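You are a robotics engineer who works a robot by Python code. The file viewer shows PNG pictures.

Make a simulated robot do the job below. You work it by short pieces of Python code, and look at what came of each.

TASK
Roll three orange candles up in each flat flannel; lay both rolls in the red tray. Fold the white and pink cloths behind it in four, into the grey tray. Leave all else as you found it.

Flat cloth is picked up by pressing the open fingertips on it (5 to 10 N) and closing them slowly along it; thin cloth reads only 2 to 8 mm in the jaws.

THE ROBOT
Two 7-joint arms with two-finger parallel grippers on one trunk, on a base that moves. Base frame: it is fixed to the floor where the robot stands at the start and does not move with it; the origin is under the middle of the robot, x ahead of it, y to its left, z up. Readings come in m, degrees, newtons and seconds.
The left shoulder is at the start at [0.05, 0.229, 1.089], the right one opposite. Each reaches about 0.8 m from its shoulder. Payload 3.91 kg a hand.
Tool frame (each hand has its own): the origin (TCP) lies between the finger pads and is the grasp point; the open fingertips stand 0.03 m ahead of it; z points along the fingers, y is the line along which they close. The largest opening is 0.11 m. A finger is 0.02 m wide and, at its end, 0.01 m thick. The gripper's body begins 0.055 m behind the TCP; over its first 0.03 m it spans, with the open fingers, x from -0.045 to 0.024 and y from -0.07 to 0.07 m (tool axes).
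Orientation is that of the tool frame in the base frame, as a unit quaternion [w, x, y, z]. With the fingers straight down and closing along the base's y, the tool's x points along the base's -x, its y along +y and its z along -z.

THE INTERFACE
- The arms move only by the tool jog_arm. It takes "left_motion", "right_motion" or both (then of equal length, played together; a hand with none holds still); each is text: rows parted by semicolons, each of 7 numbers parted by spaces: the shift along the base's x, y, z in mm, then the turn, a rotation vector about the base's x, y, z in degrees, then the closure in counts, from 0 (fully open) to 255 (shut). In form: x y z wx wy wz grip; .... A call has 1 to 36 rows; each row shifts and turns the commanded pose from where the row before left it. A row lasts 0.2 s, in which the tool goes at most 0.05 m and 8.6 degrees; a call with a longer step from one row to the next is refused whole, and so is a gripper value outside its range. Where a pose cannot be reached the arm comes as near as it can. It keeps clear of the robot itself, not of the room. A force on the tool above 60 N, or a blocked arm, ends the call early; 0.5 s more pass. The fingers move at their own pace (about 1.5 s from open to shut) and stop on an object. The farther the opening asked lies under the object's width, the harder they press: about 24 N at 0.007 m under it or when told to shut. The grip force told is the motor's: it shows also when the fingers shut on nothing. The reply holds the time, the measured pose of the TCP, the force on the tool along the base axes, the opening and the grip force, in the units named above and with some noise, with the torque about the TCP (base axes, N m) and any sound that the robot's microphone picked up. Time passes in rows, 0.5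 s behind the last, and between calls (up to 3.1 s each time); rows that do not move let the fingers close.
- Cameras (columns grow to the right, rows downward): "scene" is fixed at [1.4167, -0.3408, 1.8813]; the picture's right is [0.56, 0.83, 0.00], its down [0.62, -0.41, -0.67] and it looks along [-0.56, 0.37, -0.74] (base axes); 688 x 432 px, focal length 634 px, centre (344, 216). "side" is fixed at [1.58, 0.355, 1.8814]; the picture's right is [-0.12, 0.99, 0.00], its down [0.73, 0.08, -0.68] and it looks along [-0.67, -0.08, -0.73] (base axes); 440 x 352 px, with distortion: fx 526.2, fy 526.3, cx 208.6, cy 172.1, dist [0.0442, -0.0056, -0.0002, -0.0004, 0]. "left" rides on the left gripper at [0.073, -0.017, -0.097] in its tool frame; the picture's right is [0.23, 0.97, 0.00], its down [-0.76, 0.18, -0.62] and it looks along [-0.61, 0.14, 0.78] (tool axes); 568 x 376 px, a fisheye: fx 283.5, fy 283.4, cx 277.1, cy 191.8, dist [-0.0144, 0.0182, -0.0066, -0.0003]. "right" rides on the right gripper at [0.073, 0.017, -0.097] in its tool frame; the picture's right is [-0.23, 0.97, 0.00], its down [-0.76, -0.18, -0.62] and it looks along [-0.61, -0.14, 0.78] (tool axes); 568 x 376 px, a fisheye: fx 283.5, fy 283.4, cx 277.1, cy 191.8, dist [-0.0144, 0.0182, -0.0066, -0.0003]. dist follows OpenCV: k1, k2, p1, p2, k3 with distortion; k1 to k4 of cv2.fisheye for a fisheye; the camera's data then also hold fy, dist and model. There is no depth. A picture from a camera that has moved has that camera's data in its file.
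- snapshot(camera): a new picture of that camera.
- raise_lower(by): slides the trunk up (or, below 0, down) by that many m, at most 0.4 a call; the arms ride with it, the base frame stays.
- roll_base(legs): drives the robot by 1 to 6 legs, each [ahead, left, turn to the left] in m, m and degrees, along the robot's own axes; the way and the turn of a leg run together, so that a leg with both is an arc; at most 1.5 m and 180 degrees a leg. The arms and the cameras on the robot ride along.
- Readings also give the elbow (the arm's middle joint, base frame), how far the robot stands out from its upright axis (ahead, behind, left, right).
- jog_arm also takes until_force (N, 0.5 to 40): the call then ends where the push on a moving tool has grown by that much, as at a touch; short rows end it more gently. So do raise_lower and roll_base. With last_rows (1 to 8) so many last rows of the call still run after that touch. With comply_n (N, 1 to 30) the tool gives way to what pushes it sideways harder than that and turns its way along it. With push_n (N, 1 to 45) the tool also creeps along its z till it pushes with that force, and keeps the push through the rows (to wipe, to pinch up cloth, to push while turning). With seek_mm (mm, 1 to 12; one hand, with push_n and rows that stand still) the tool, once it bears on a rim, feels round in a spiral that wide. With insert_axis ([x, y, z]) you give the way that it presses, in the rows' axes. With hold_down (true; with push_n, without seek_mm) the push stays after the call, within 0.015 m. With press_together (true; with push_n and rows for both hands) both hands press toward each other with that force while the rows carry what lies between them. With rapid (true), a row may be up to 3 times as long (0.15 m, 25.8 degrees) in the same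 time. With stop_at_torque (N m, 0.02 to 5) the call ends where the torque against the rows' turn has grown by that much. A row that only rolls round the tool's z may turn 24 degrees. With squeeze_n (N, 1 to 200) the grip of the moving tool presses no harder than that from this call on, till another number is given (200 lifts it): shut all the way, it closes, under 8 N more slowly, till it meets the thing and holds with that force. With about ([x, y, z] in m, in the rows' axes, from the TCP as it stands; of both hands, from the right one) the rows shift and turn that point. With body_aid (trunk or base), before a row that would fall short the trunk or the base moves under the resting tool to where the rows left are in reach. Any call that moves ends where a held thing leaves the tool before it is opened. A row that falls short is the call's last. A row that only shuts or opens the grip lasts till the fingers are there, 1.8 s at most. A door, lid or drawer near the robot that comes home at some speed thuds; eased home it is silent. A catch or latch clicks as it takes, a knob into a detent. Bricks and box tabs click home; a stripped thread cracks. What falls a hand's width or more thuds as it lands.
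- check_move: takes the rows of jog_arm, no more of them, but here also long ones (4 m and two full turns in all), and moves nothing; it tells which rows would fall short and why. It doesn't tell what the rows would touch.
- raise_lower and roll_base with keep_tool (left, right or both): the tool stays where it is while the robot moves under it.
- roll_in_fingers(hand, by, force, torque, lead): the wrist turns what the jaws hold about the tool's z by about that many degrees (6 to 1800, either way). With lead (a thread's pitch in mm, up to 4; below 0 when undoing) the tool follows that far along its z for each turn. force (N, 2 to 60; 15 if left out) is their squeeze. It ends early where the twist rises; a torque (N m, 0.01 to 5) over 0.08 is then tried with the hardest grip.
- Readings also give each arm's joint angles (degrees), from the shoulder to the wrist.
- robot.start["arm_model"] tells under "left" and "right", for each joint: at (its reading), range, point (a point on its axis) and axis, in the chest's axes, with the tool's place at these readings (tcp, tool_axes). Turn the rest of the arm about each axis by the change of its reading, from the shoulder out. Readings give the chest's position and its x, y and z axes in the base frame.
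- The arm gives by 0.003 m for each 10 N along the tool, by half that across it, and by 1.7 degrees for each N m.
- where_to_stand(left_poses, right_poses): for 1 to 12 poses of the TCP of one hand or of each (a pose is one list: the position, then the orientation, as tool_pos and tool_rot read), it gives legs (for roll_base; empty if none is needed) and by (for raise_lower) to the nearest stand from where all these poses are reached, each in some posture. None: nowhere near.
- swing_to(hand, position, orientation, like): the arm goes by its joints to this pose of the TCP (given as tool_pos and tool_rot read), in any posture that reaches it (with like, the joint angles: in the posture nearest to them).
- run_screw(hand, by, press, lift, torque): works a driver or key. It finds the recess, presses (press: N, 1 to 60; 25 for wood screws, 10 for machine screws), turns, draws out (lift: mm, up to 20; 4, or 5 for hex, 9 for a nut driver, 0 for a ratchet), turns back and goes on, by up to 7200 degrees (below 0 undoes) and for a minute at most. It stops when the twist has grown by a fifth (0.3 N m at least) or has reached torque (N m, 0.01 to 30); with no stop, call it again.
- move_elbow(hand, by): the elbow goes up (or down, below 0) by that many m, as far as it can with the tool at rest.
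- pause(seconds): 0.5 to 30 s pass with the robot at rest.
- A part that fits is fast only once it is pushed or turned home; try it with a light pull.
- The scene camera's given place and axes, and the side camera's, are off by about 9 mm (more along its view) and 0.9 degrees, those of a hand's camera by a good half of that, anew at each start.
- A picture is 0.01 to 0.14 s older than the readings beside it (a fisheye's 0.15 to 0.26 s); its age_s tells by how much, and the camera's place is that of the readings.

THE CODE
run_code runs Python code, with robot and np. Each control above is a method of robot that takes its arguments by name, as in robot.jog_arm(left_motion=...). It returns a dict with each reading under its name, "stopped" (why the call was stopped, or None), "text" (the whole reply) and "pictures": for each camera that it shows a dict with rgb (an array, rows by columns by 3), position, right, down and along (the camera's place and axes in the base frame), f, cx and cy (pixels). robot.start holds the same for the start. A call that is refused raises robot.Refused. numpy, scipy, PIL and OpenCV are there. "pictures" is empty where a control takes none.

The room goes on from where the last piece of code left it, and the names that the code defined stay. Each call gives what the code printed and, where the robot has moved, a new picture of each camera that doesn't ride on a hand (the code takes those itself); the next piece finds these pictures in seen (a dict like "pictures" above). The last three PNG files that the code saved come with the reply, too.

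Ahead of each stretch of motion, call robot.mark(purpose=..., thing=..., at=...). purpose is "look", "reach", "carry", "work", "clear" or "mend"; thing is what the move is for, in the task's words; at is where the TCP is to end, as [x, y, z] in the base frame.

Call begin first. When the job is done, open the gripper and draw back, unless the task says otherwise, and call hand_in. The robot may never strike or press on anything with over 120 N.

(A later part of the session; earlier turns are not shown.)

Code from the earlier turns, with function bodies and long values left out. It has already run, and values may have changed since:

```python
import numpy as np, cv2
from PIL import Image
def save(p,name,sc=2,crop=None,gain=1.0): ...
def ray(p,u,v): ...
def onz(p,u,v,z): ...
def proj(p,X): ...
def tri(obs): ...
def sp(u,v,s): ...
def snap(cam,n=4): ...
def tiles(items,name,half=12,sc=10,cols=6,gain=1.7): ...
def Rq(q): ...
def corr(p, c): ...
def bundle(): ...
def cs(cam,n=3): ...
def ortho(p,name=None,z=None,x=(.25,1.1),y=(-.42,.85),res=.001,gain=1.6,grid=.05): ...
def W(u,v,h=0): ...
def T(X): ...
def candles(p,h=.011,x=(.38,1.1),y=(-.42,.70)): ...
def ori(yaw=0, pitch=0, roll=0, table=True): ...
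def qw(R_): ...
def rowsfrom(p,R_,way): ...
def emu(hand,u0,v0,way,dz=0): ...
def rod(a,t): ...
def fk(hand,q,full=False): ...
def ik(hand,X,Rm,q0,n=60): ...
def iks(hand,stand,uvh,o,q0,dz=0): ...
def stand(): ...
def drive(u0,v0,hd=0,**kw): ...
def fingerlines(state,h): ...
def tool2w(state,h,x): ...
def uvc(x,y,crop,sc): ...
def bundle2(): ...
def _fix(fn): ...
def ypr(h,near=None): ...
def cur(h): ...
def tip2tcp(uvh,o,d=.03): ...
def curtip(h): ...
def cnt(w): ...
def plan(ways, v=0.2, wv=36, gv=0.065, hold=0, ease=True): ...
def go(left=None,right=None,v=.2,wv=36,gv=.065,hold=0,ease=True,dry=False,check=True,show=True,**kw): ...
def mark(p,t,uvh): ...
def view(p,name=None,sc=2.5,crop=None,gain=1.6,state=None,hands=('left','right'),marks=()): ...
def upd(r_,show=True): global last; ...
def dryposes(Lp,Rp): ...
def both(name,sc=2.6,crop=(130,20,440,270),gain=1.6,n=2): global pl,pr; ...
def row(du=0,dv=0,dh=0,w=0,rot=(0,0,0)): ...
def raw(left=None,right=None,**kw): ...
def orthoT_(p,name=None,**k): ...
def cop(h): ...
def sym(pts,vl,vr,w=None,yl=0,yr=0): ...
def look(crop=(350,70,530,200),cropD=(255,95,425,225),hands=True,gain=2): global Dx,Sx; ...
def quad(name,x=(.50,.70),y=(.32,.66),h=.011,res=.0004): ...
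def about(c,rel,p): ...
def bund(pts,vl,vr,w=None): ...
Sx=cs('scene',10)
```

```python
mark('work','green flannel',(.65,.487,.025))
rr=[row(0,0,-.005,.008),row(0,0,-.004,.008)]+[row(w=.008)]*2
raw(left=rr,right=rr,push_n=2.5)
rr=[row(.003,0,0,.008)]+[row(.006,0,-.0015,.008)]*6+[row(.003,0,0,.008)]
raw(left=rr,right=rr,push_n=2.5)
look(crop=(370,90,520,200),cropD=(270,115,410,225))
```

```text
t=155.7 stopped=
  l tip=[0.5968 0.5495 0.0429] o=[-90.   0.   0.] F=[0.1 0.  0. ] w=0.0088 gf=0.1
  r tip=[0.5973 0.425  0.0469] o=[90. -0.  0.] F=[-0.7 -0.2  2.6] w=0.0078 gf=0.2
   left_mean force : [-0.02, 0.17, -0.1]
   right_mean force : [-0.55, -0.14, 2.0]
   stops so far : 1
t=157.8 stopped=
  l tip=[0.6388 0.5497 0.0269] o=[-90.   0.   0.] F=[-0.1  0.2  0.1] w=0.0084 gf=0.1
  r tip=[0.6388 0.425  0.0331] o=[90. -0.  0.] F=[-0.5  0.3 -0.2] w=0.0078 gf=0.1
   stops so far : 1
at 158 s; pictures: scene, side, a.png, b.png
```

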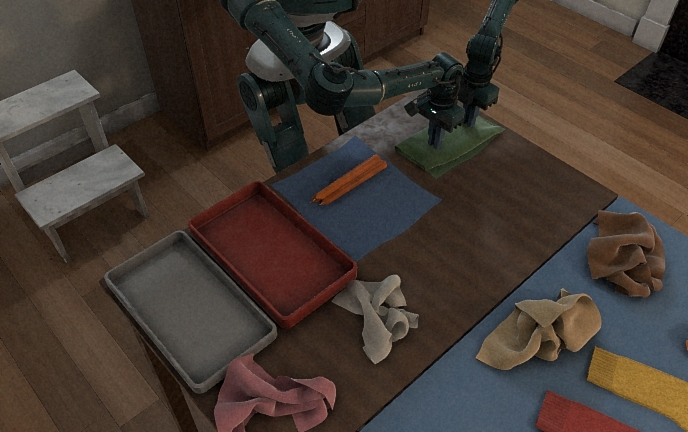

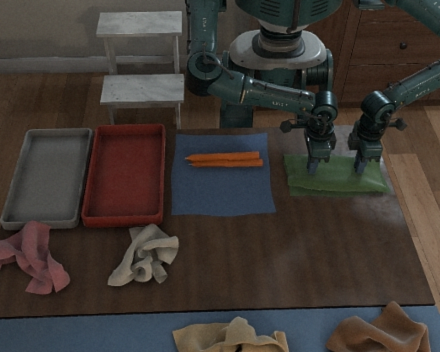

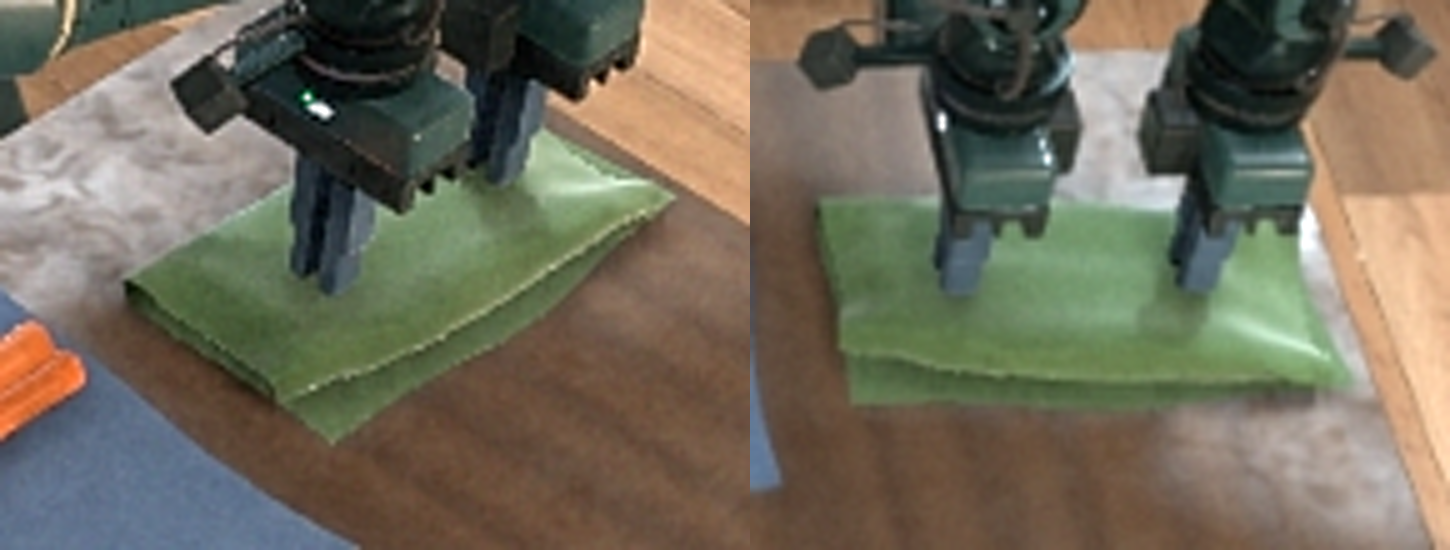

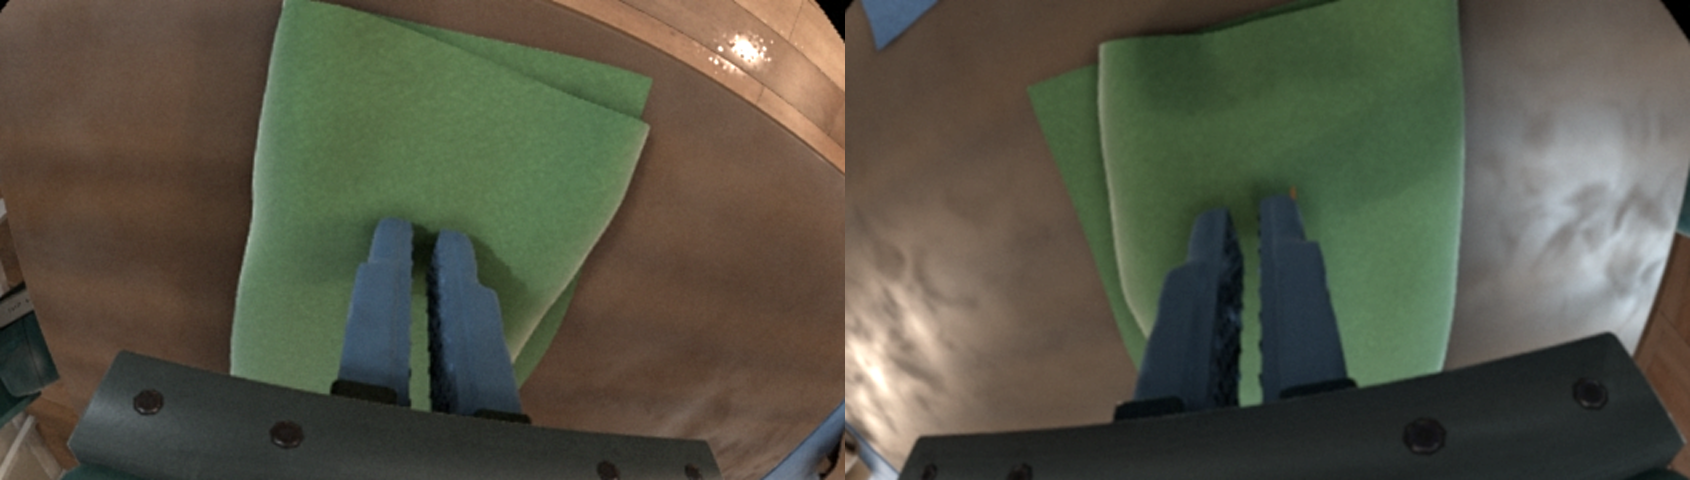

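```python
Sx=cs('scene',10);Dx=cs('side',10);pl=cs('left',4);pr=cs('right',4);quad('c.png',x=(.53,.75),h=.008)
_=view(Sx,'a.png',crop=(385,125,465,185),sc=17,gain=2.8,marks=[W(u,.36,0) for u in(.58,.62,.66,.70)])
Image.fromarray(np.hstack([view(pl,sc=2.6,crop=(140,0,470,200),gain=1.8),view(pr,sc=2.6,crop=(110,0,440,200),gain=2)])).save('b.png')
```

```text
at 158 s; pictures: c.png, a.png, b.png
```

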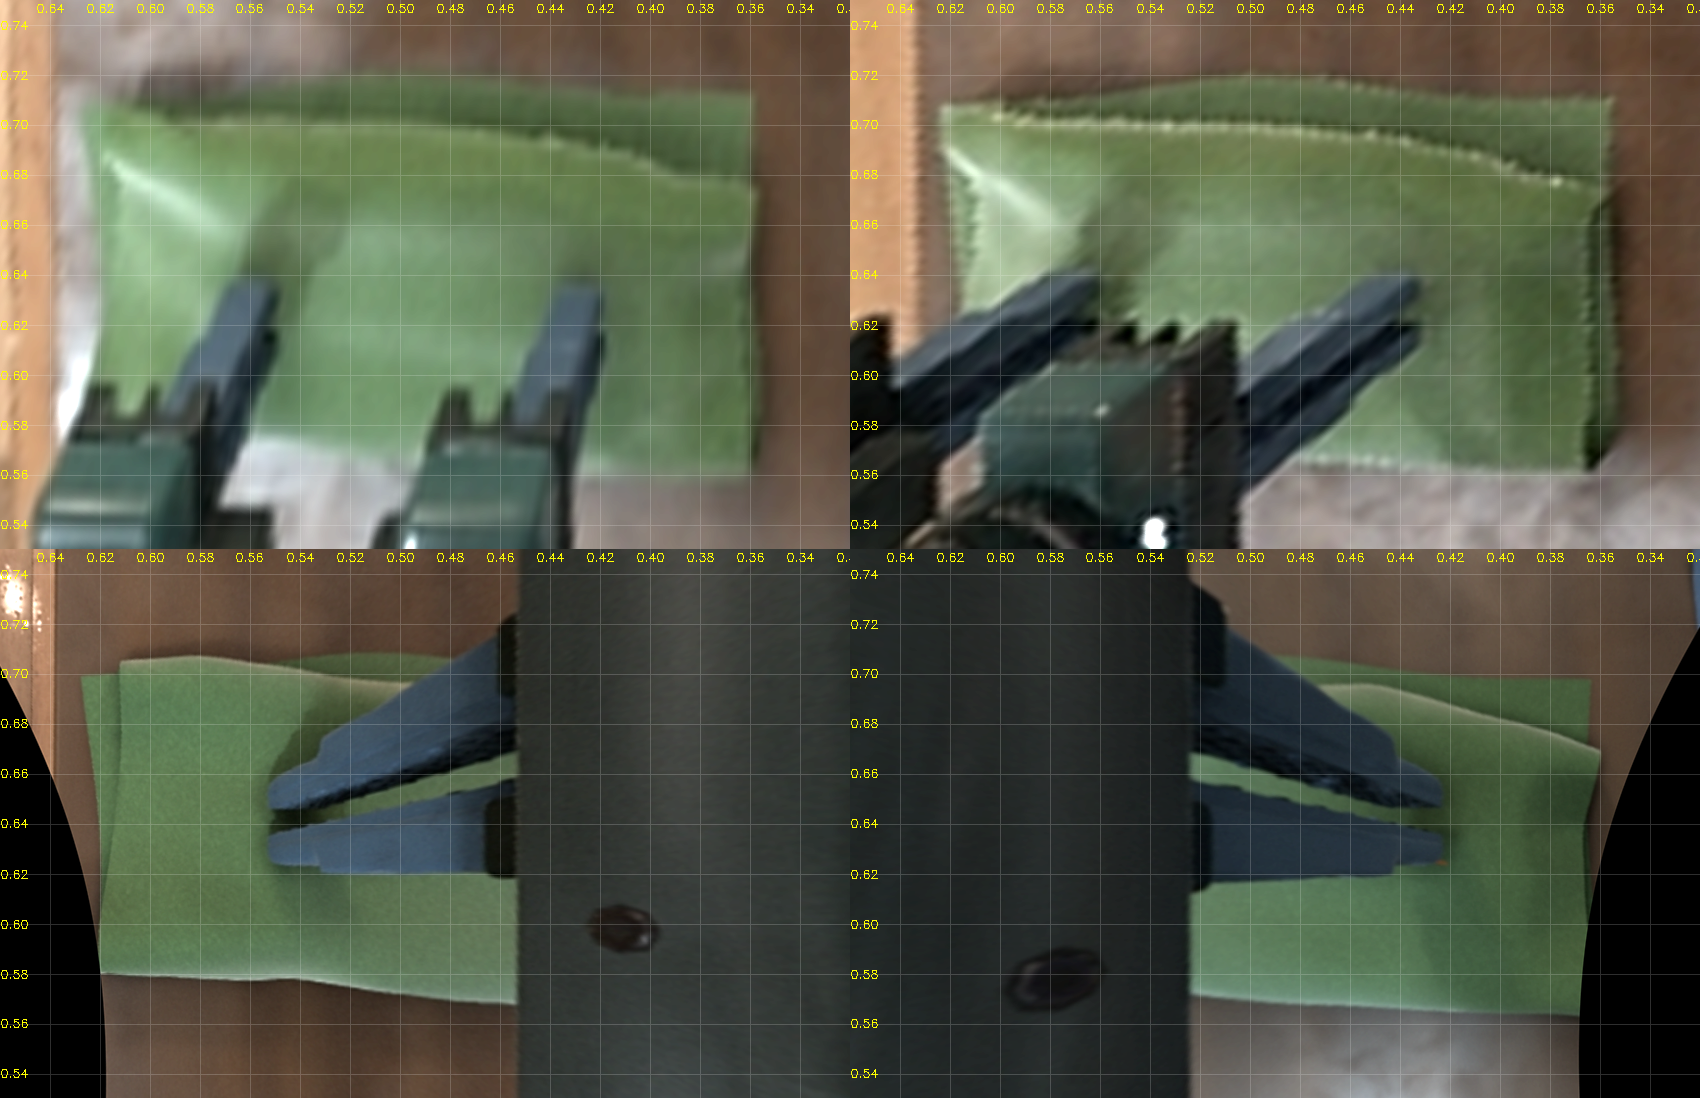

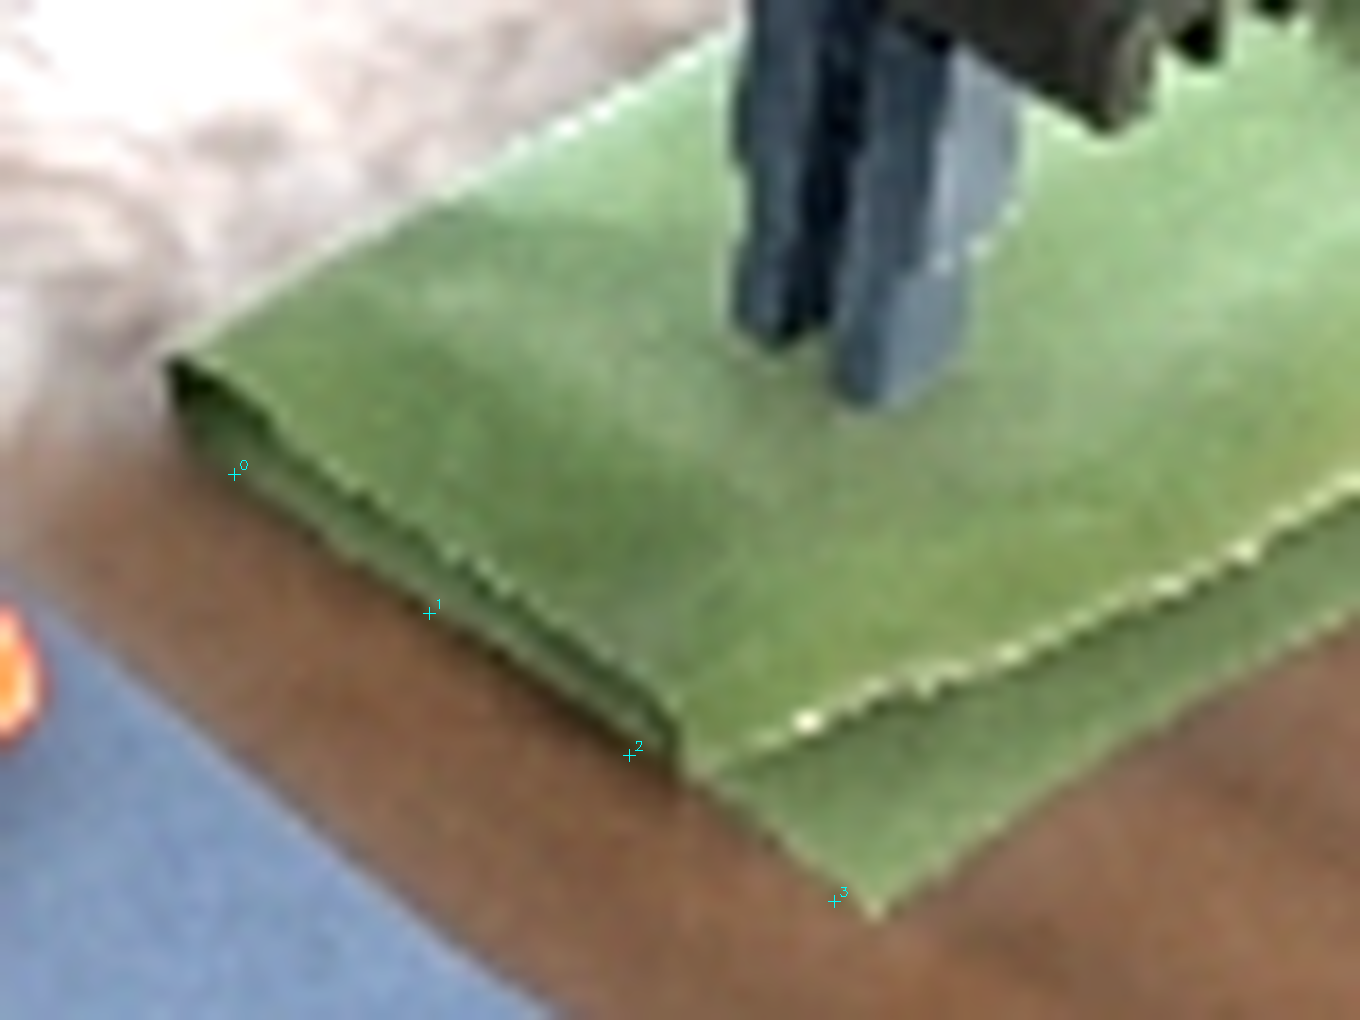

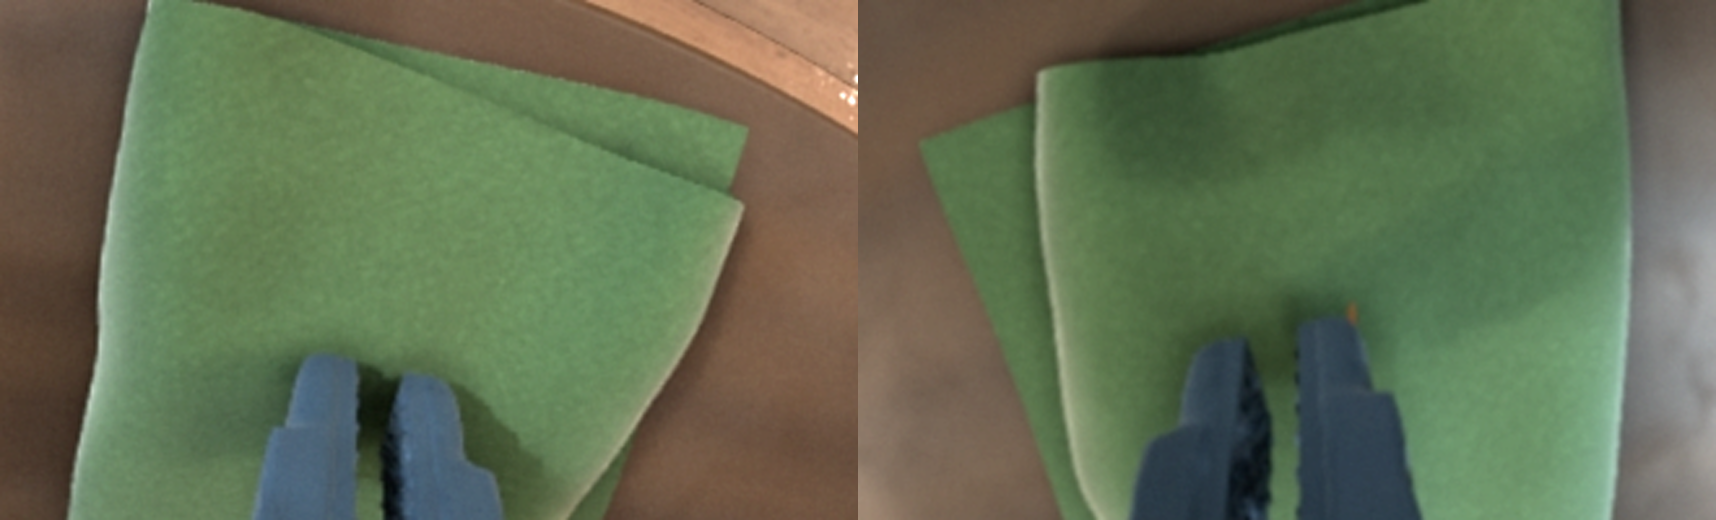

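```python
mark('mend','green flannel',(.60,.487,.005))
go(left=[((.64,.549,.04),None,None),((.69,.549,.045),None,.03),((.697,.549,.03),None,.036),((.697,.549,.0105),None,None)],right=[((.64,.425,.044),None,None),((.68,.425,.048),None,.03),((.685,.425,.033),None,.036),((.685,.425,.013),None,None)],v=[.06,.08,.05,.04],dry=True)
# front finger ahead of the fold, rear finger behind the rear fold as soon as the span allows
print(curtip('left'),curtip('right'))
```

```text
10 rows: every row is in reach
[0.63878136 0.54965006 0.02690006] [0.6387621  0.42497489 0.03310054]
at 158 s; pictures: scene, side
```

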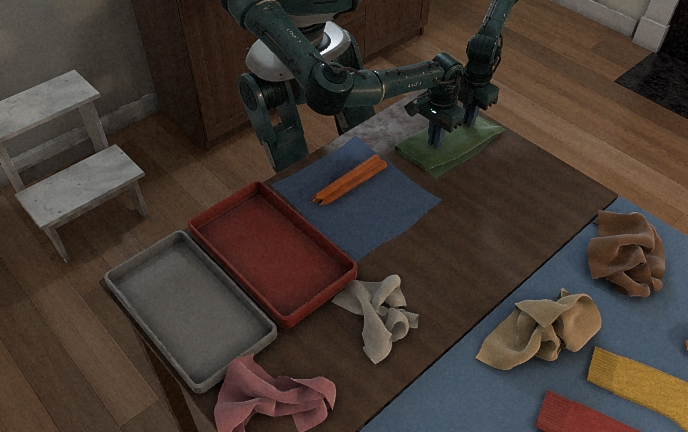

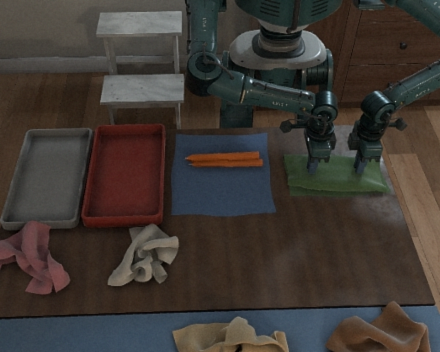

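```python
mark('mend','green flannel',(.65,.487,.005))
go(left=[((.642,.549,.042),None,None),((.715,.549,.045),None,None),((.727,.549,.03),None,None),((.726,.549,.0105),None,None)],right=[((.642,.425,.046),None,None),((.703,.425,.048),None,None),((.714,.425,.033),None,None),((.713,.425,.013),None,None)],v=[.06,.11,.06,.04])
go(left=[((.655,.549,.0105),None,None)],right=[((.651,.425,.013),None,None)],v=.04)
look(crop=(360,80,520,200),cropD=(270,115,410,225))
pl=cs('left',3);pr=cs('right',3);quad('c.png',x=(.50,.73),h=.008)
```

```text
t=160.2 stopped=
  l tip=[0.7263 0.5489 0.0111] o=[-90.   0.   0.] F=[0.  0.4 0.1] w=0.0084 gf=0.1
  r tip=[0.7132 0.425  0.0127] o=[90. -0.  0.] F=[-0.2  0.3  0. ] w=0.0078 gf=0.1
   stops so far : 1
t=162.6 stopped=
  l tip=[0.6548 0.5487 0.01  ] o=[-90.   0.   0.] F=[0.2 0.5 0.1] w=0.0083 gf=0.0
  r tip=[0.6515 0.4248 0.0134] o=[90. -0.  0.] F=[-0.1  0.4  0.2] w=0.0078 gf=0.0
   stops so far : 1
at 163 s; pictures: scene, side, a.png, b.png, c.png
```

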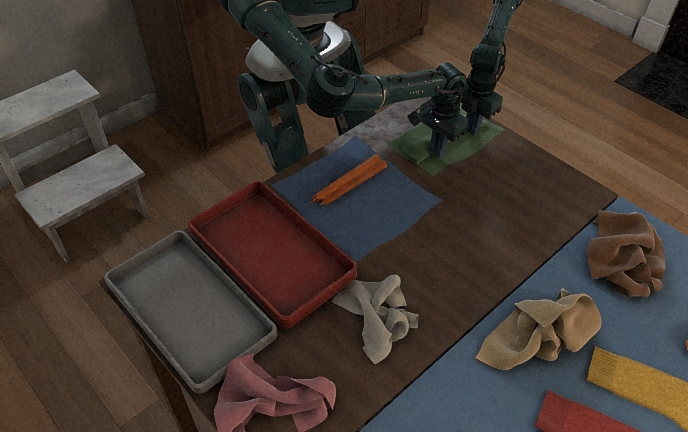

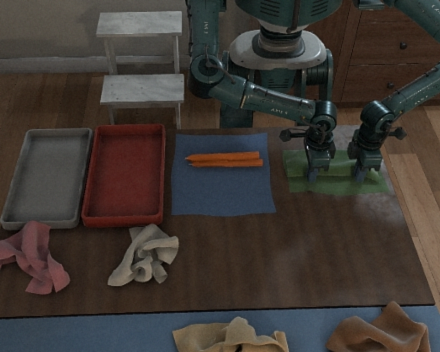

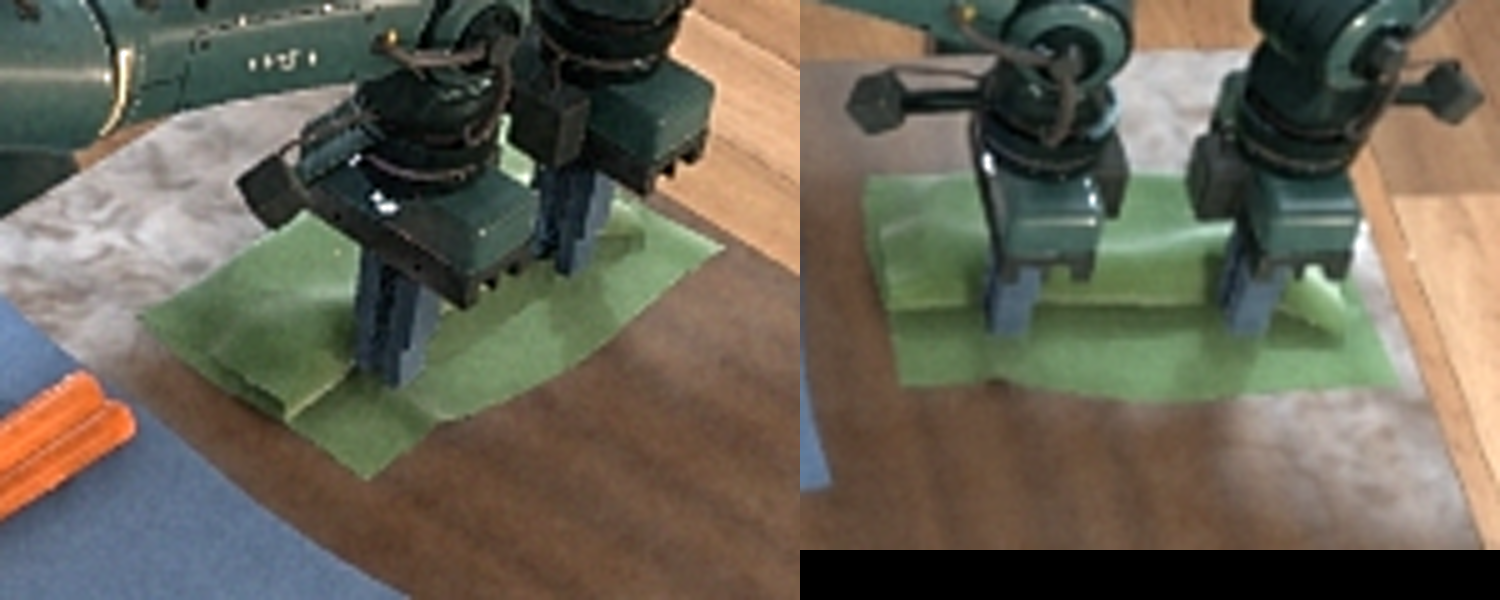

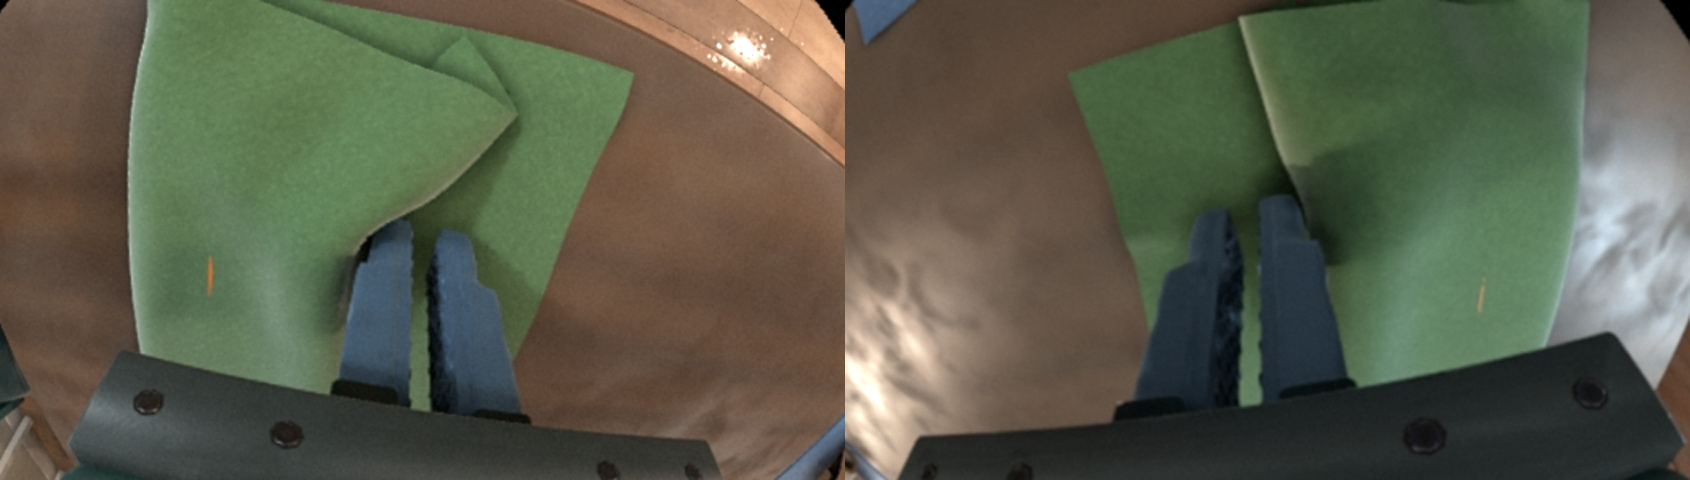

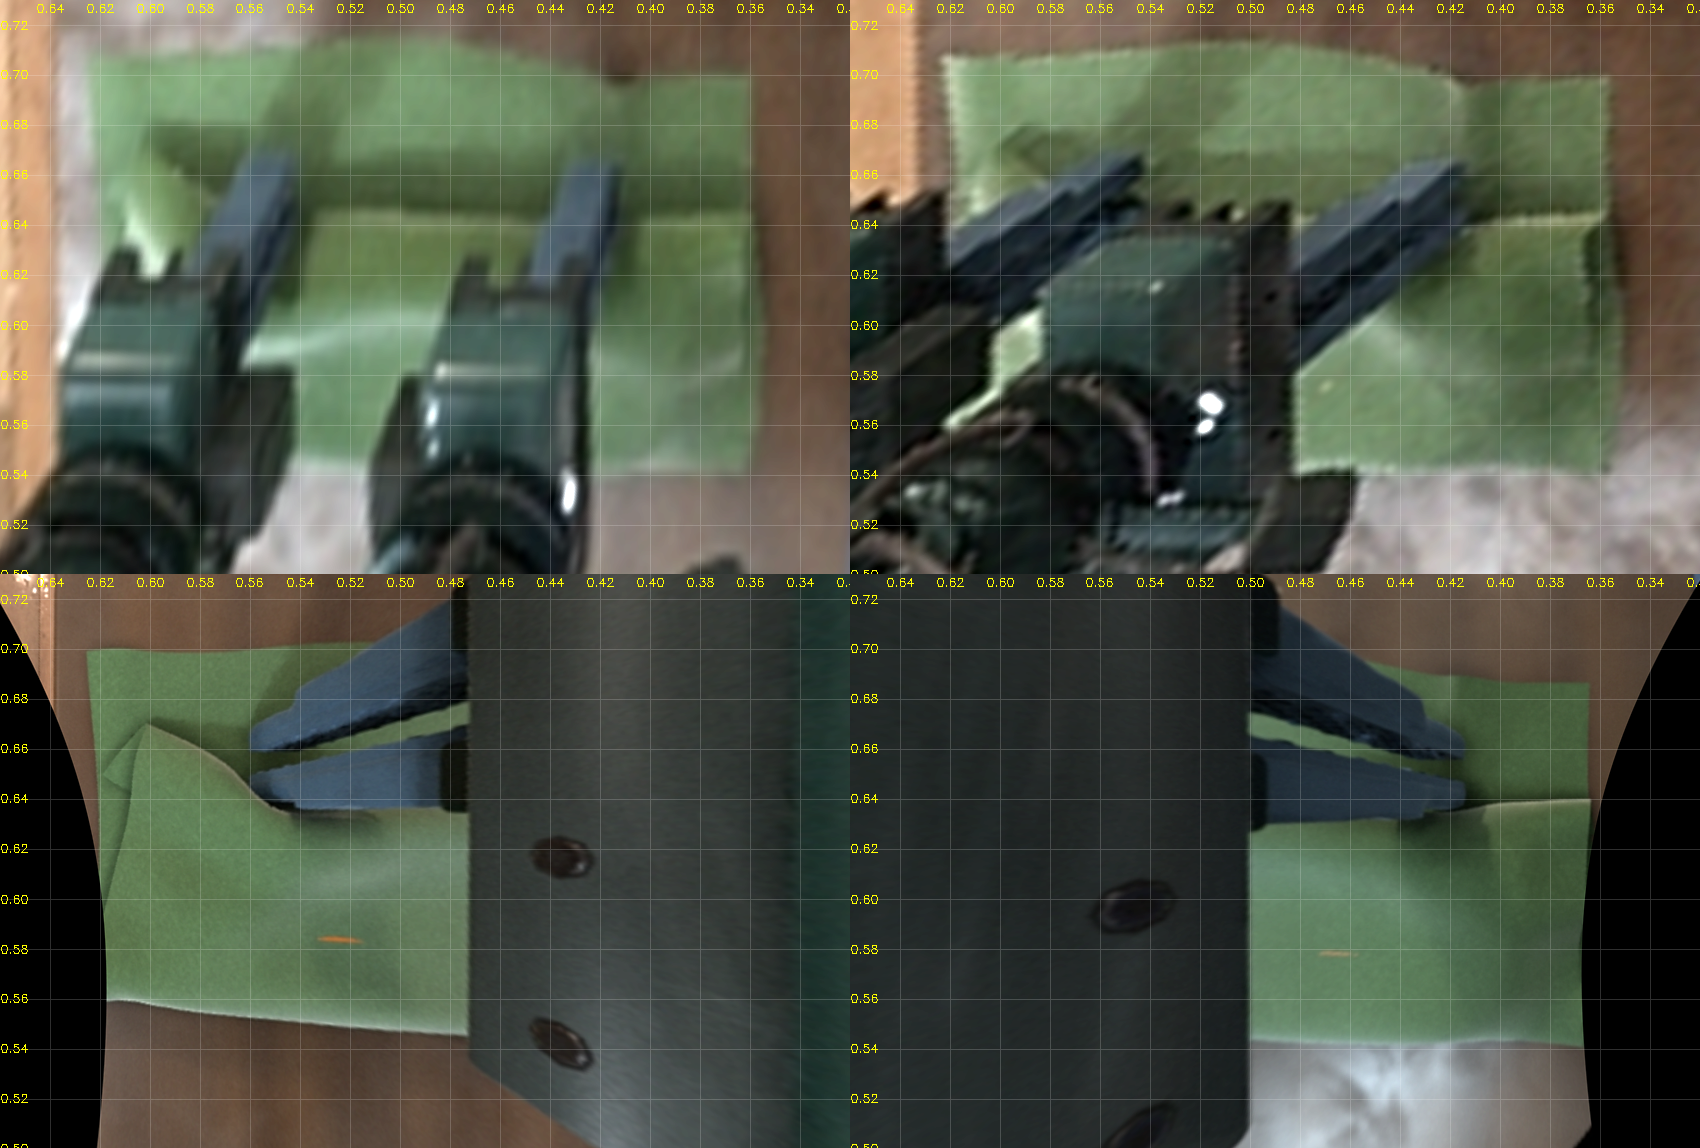

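```python
go(left=[((.598,.549,.0108),None,None)],right=[((.594,.425,.0142),None,None)],v=.035)
look(crop=(350,70,520,200),cropD=(270,105,410,225))
pl=cs('left',3);pr=cs('right',3);quad('c.png',x=(.48,.72),h=.008)
```

```text
t=164.9 stopped=
  l tip=[0.599  0.5489 0.0111] o=[-90.   0.   0.] F=[0.4 0.3 0.1] w=0.0083 gf=0.0
  r tip=[0.5938 0.4245 0.0145] o=[90. -0.  0.] F=[0.  0.5 0.2] w=0.0078 gf=0.0
   stops so far : 1
at 165 s; pictures: scene, side, a.png, b.png, c.png
```

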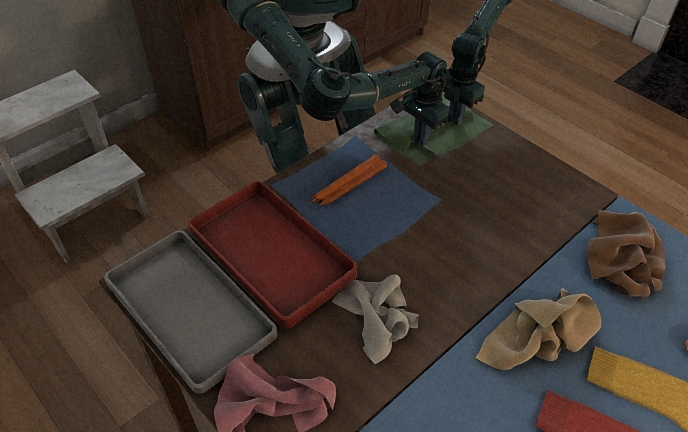

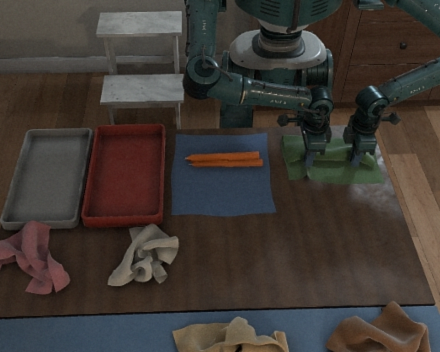

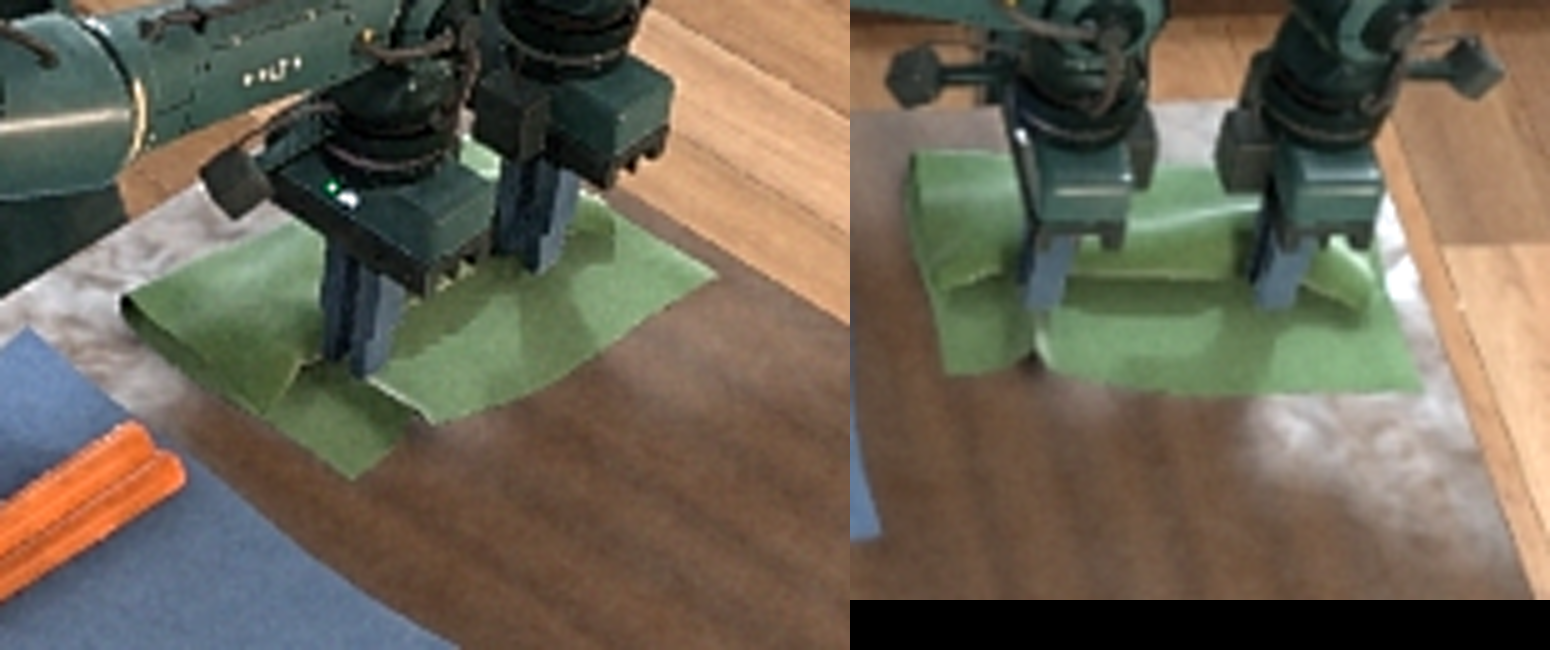

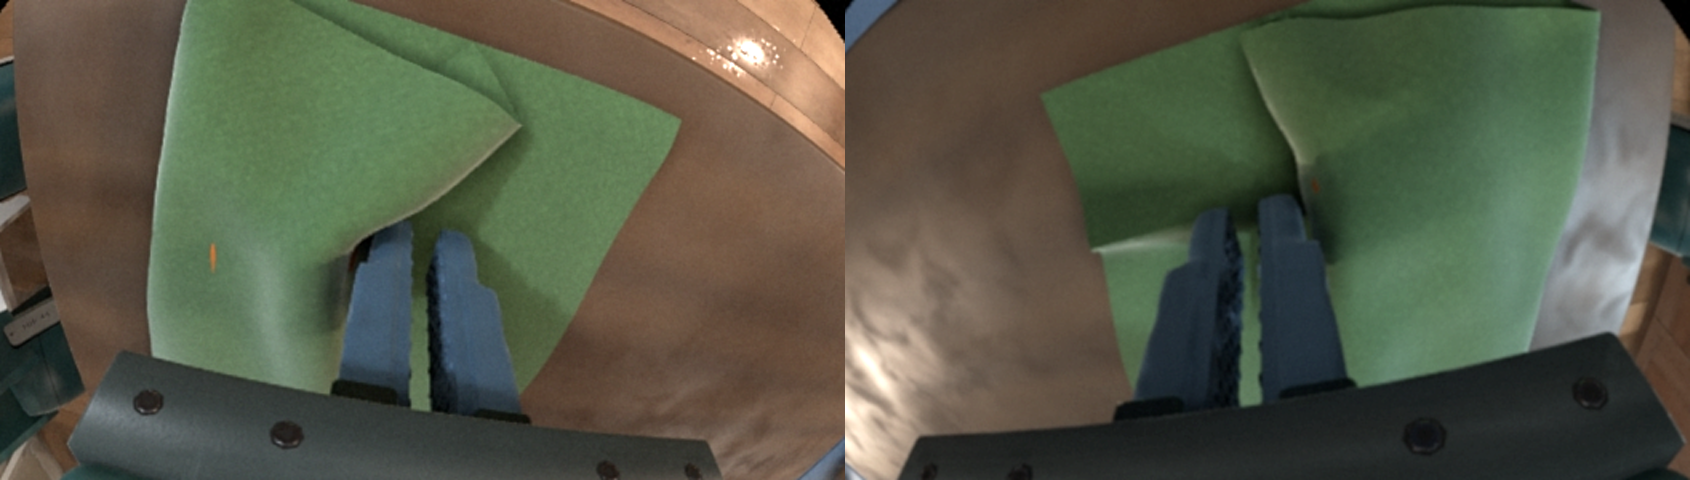

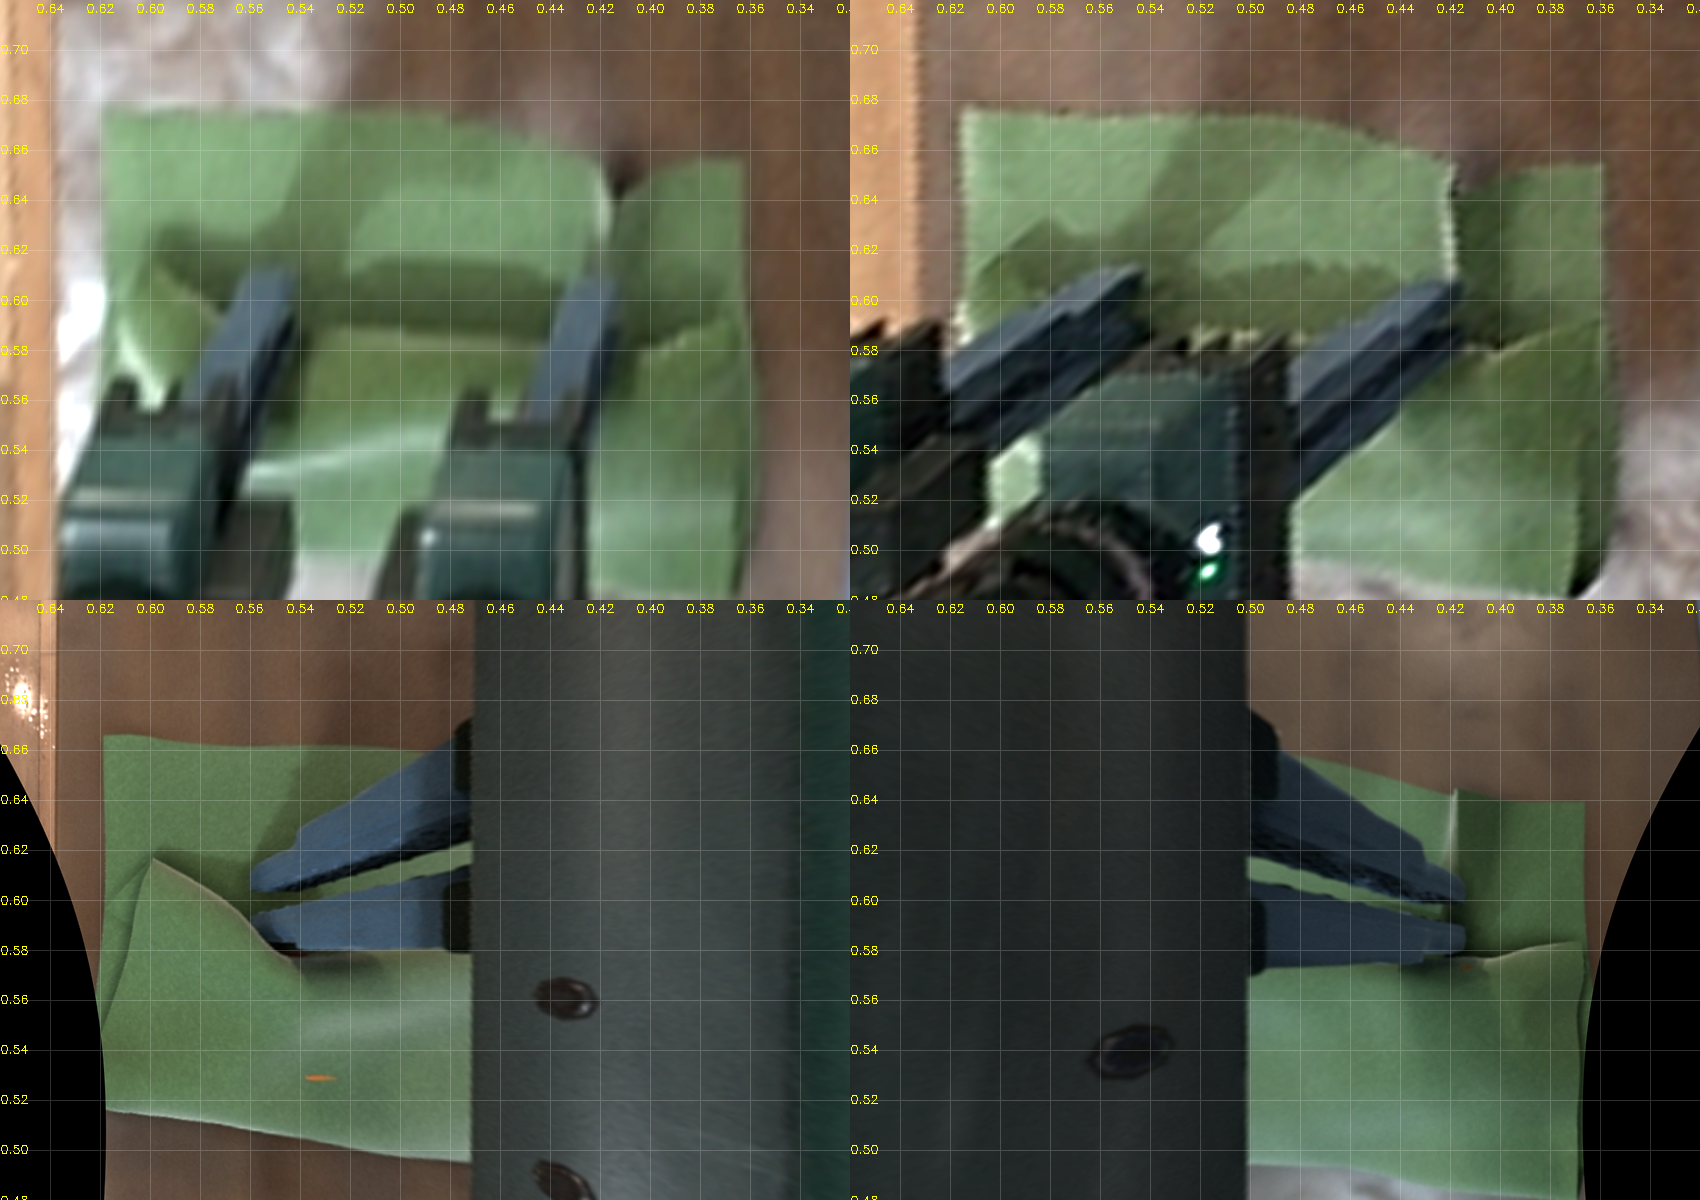

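```python
import inspect
print(curtip('left'),curtip('right'),ypr('left'),ypr('right'),stand())
look()
```

```text
[0.59902397 0.54886722 0.01110012] [0.59380094 0.42453787 0.01450024] [-89.92479662   0.16171015   0.01148487] [89.91324872 -0.17342467  0.14999553] [ 0.23759625  0.37767314 -0.5       ]
at 165 s; pictures: a.png, b.png
```

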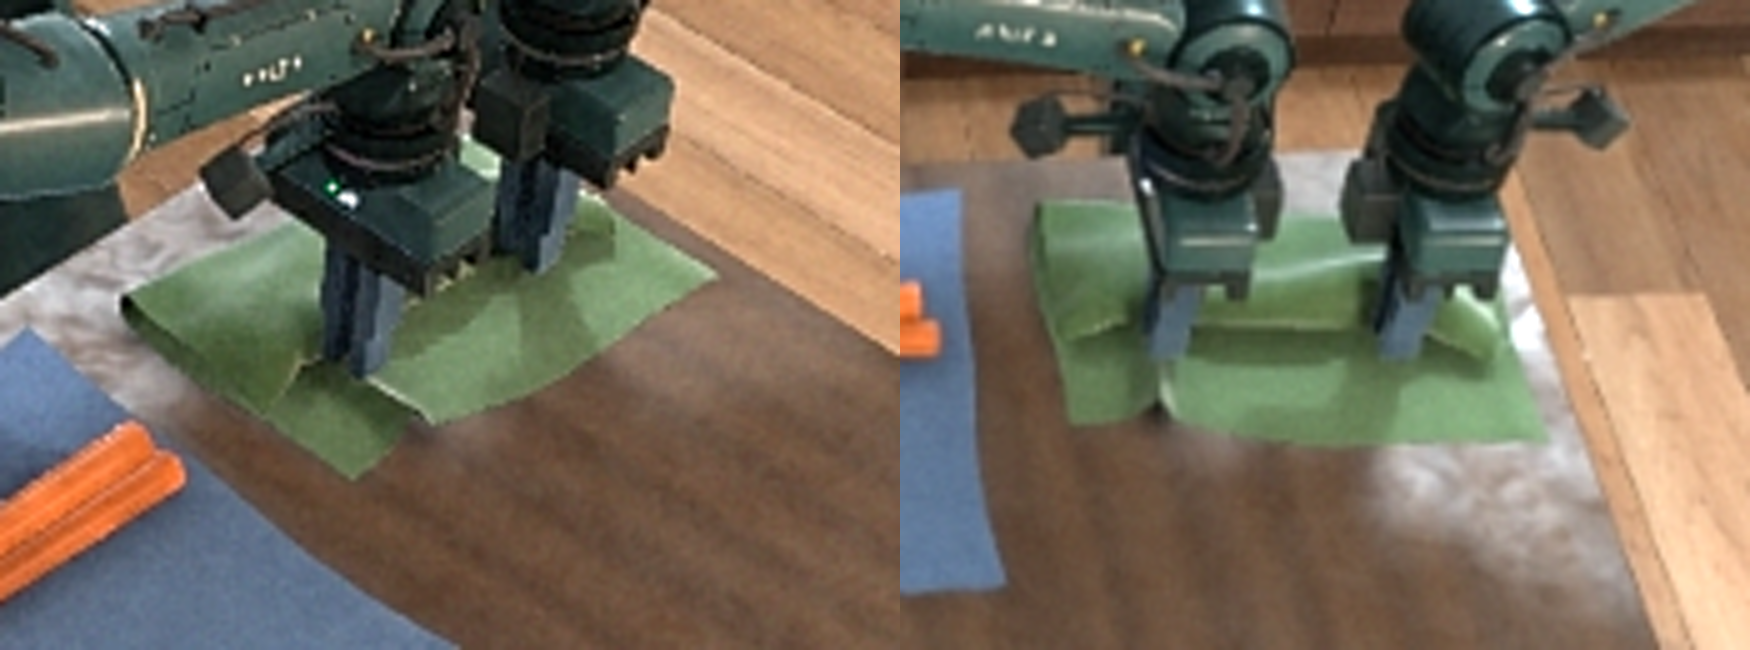

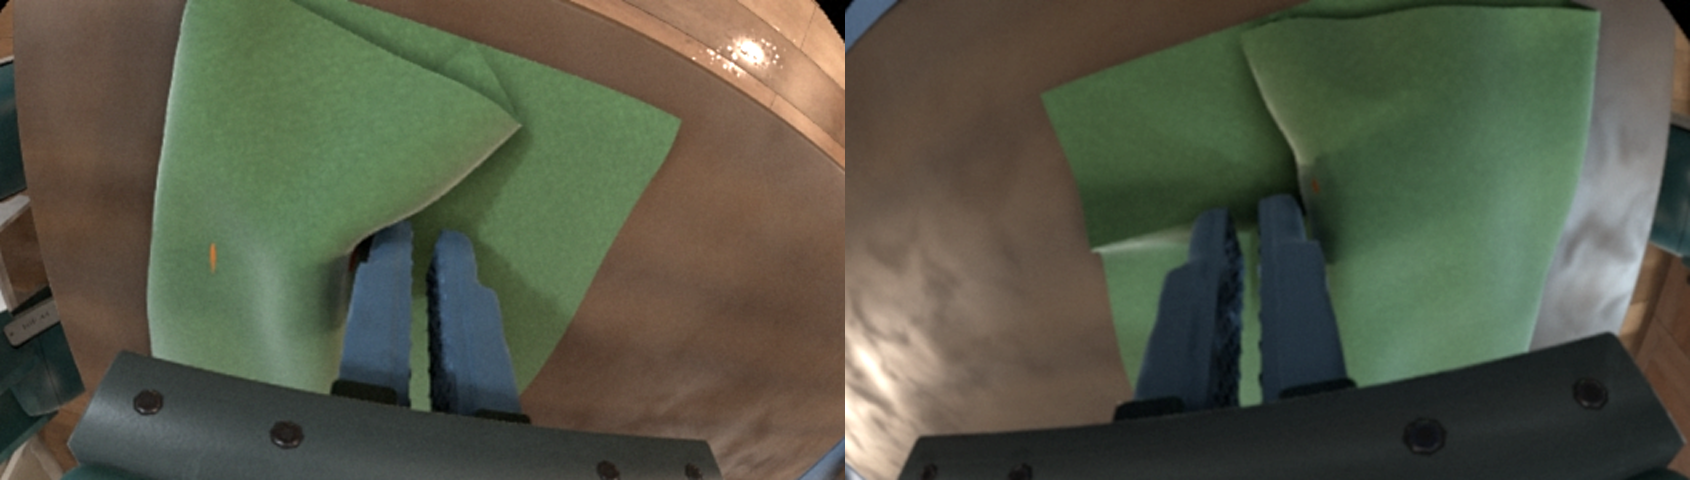

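```python
both('c.png')
```

```text
at 165 s; pictures: c.png
```

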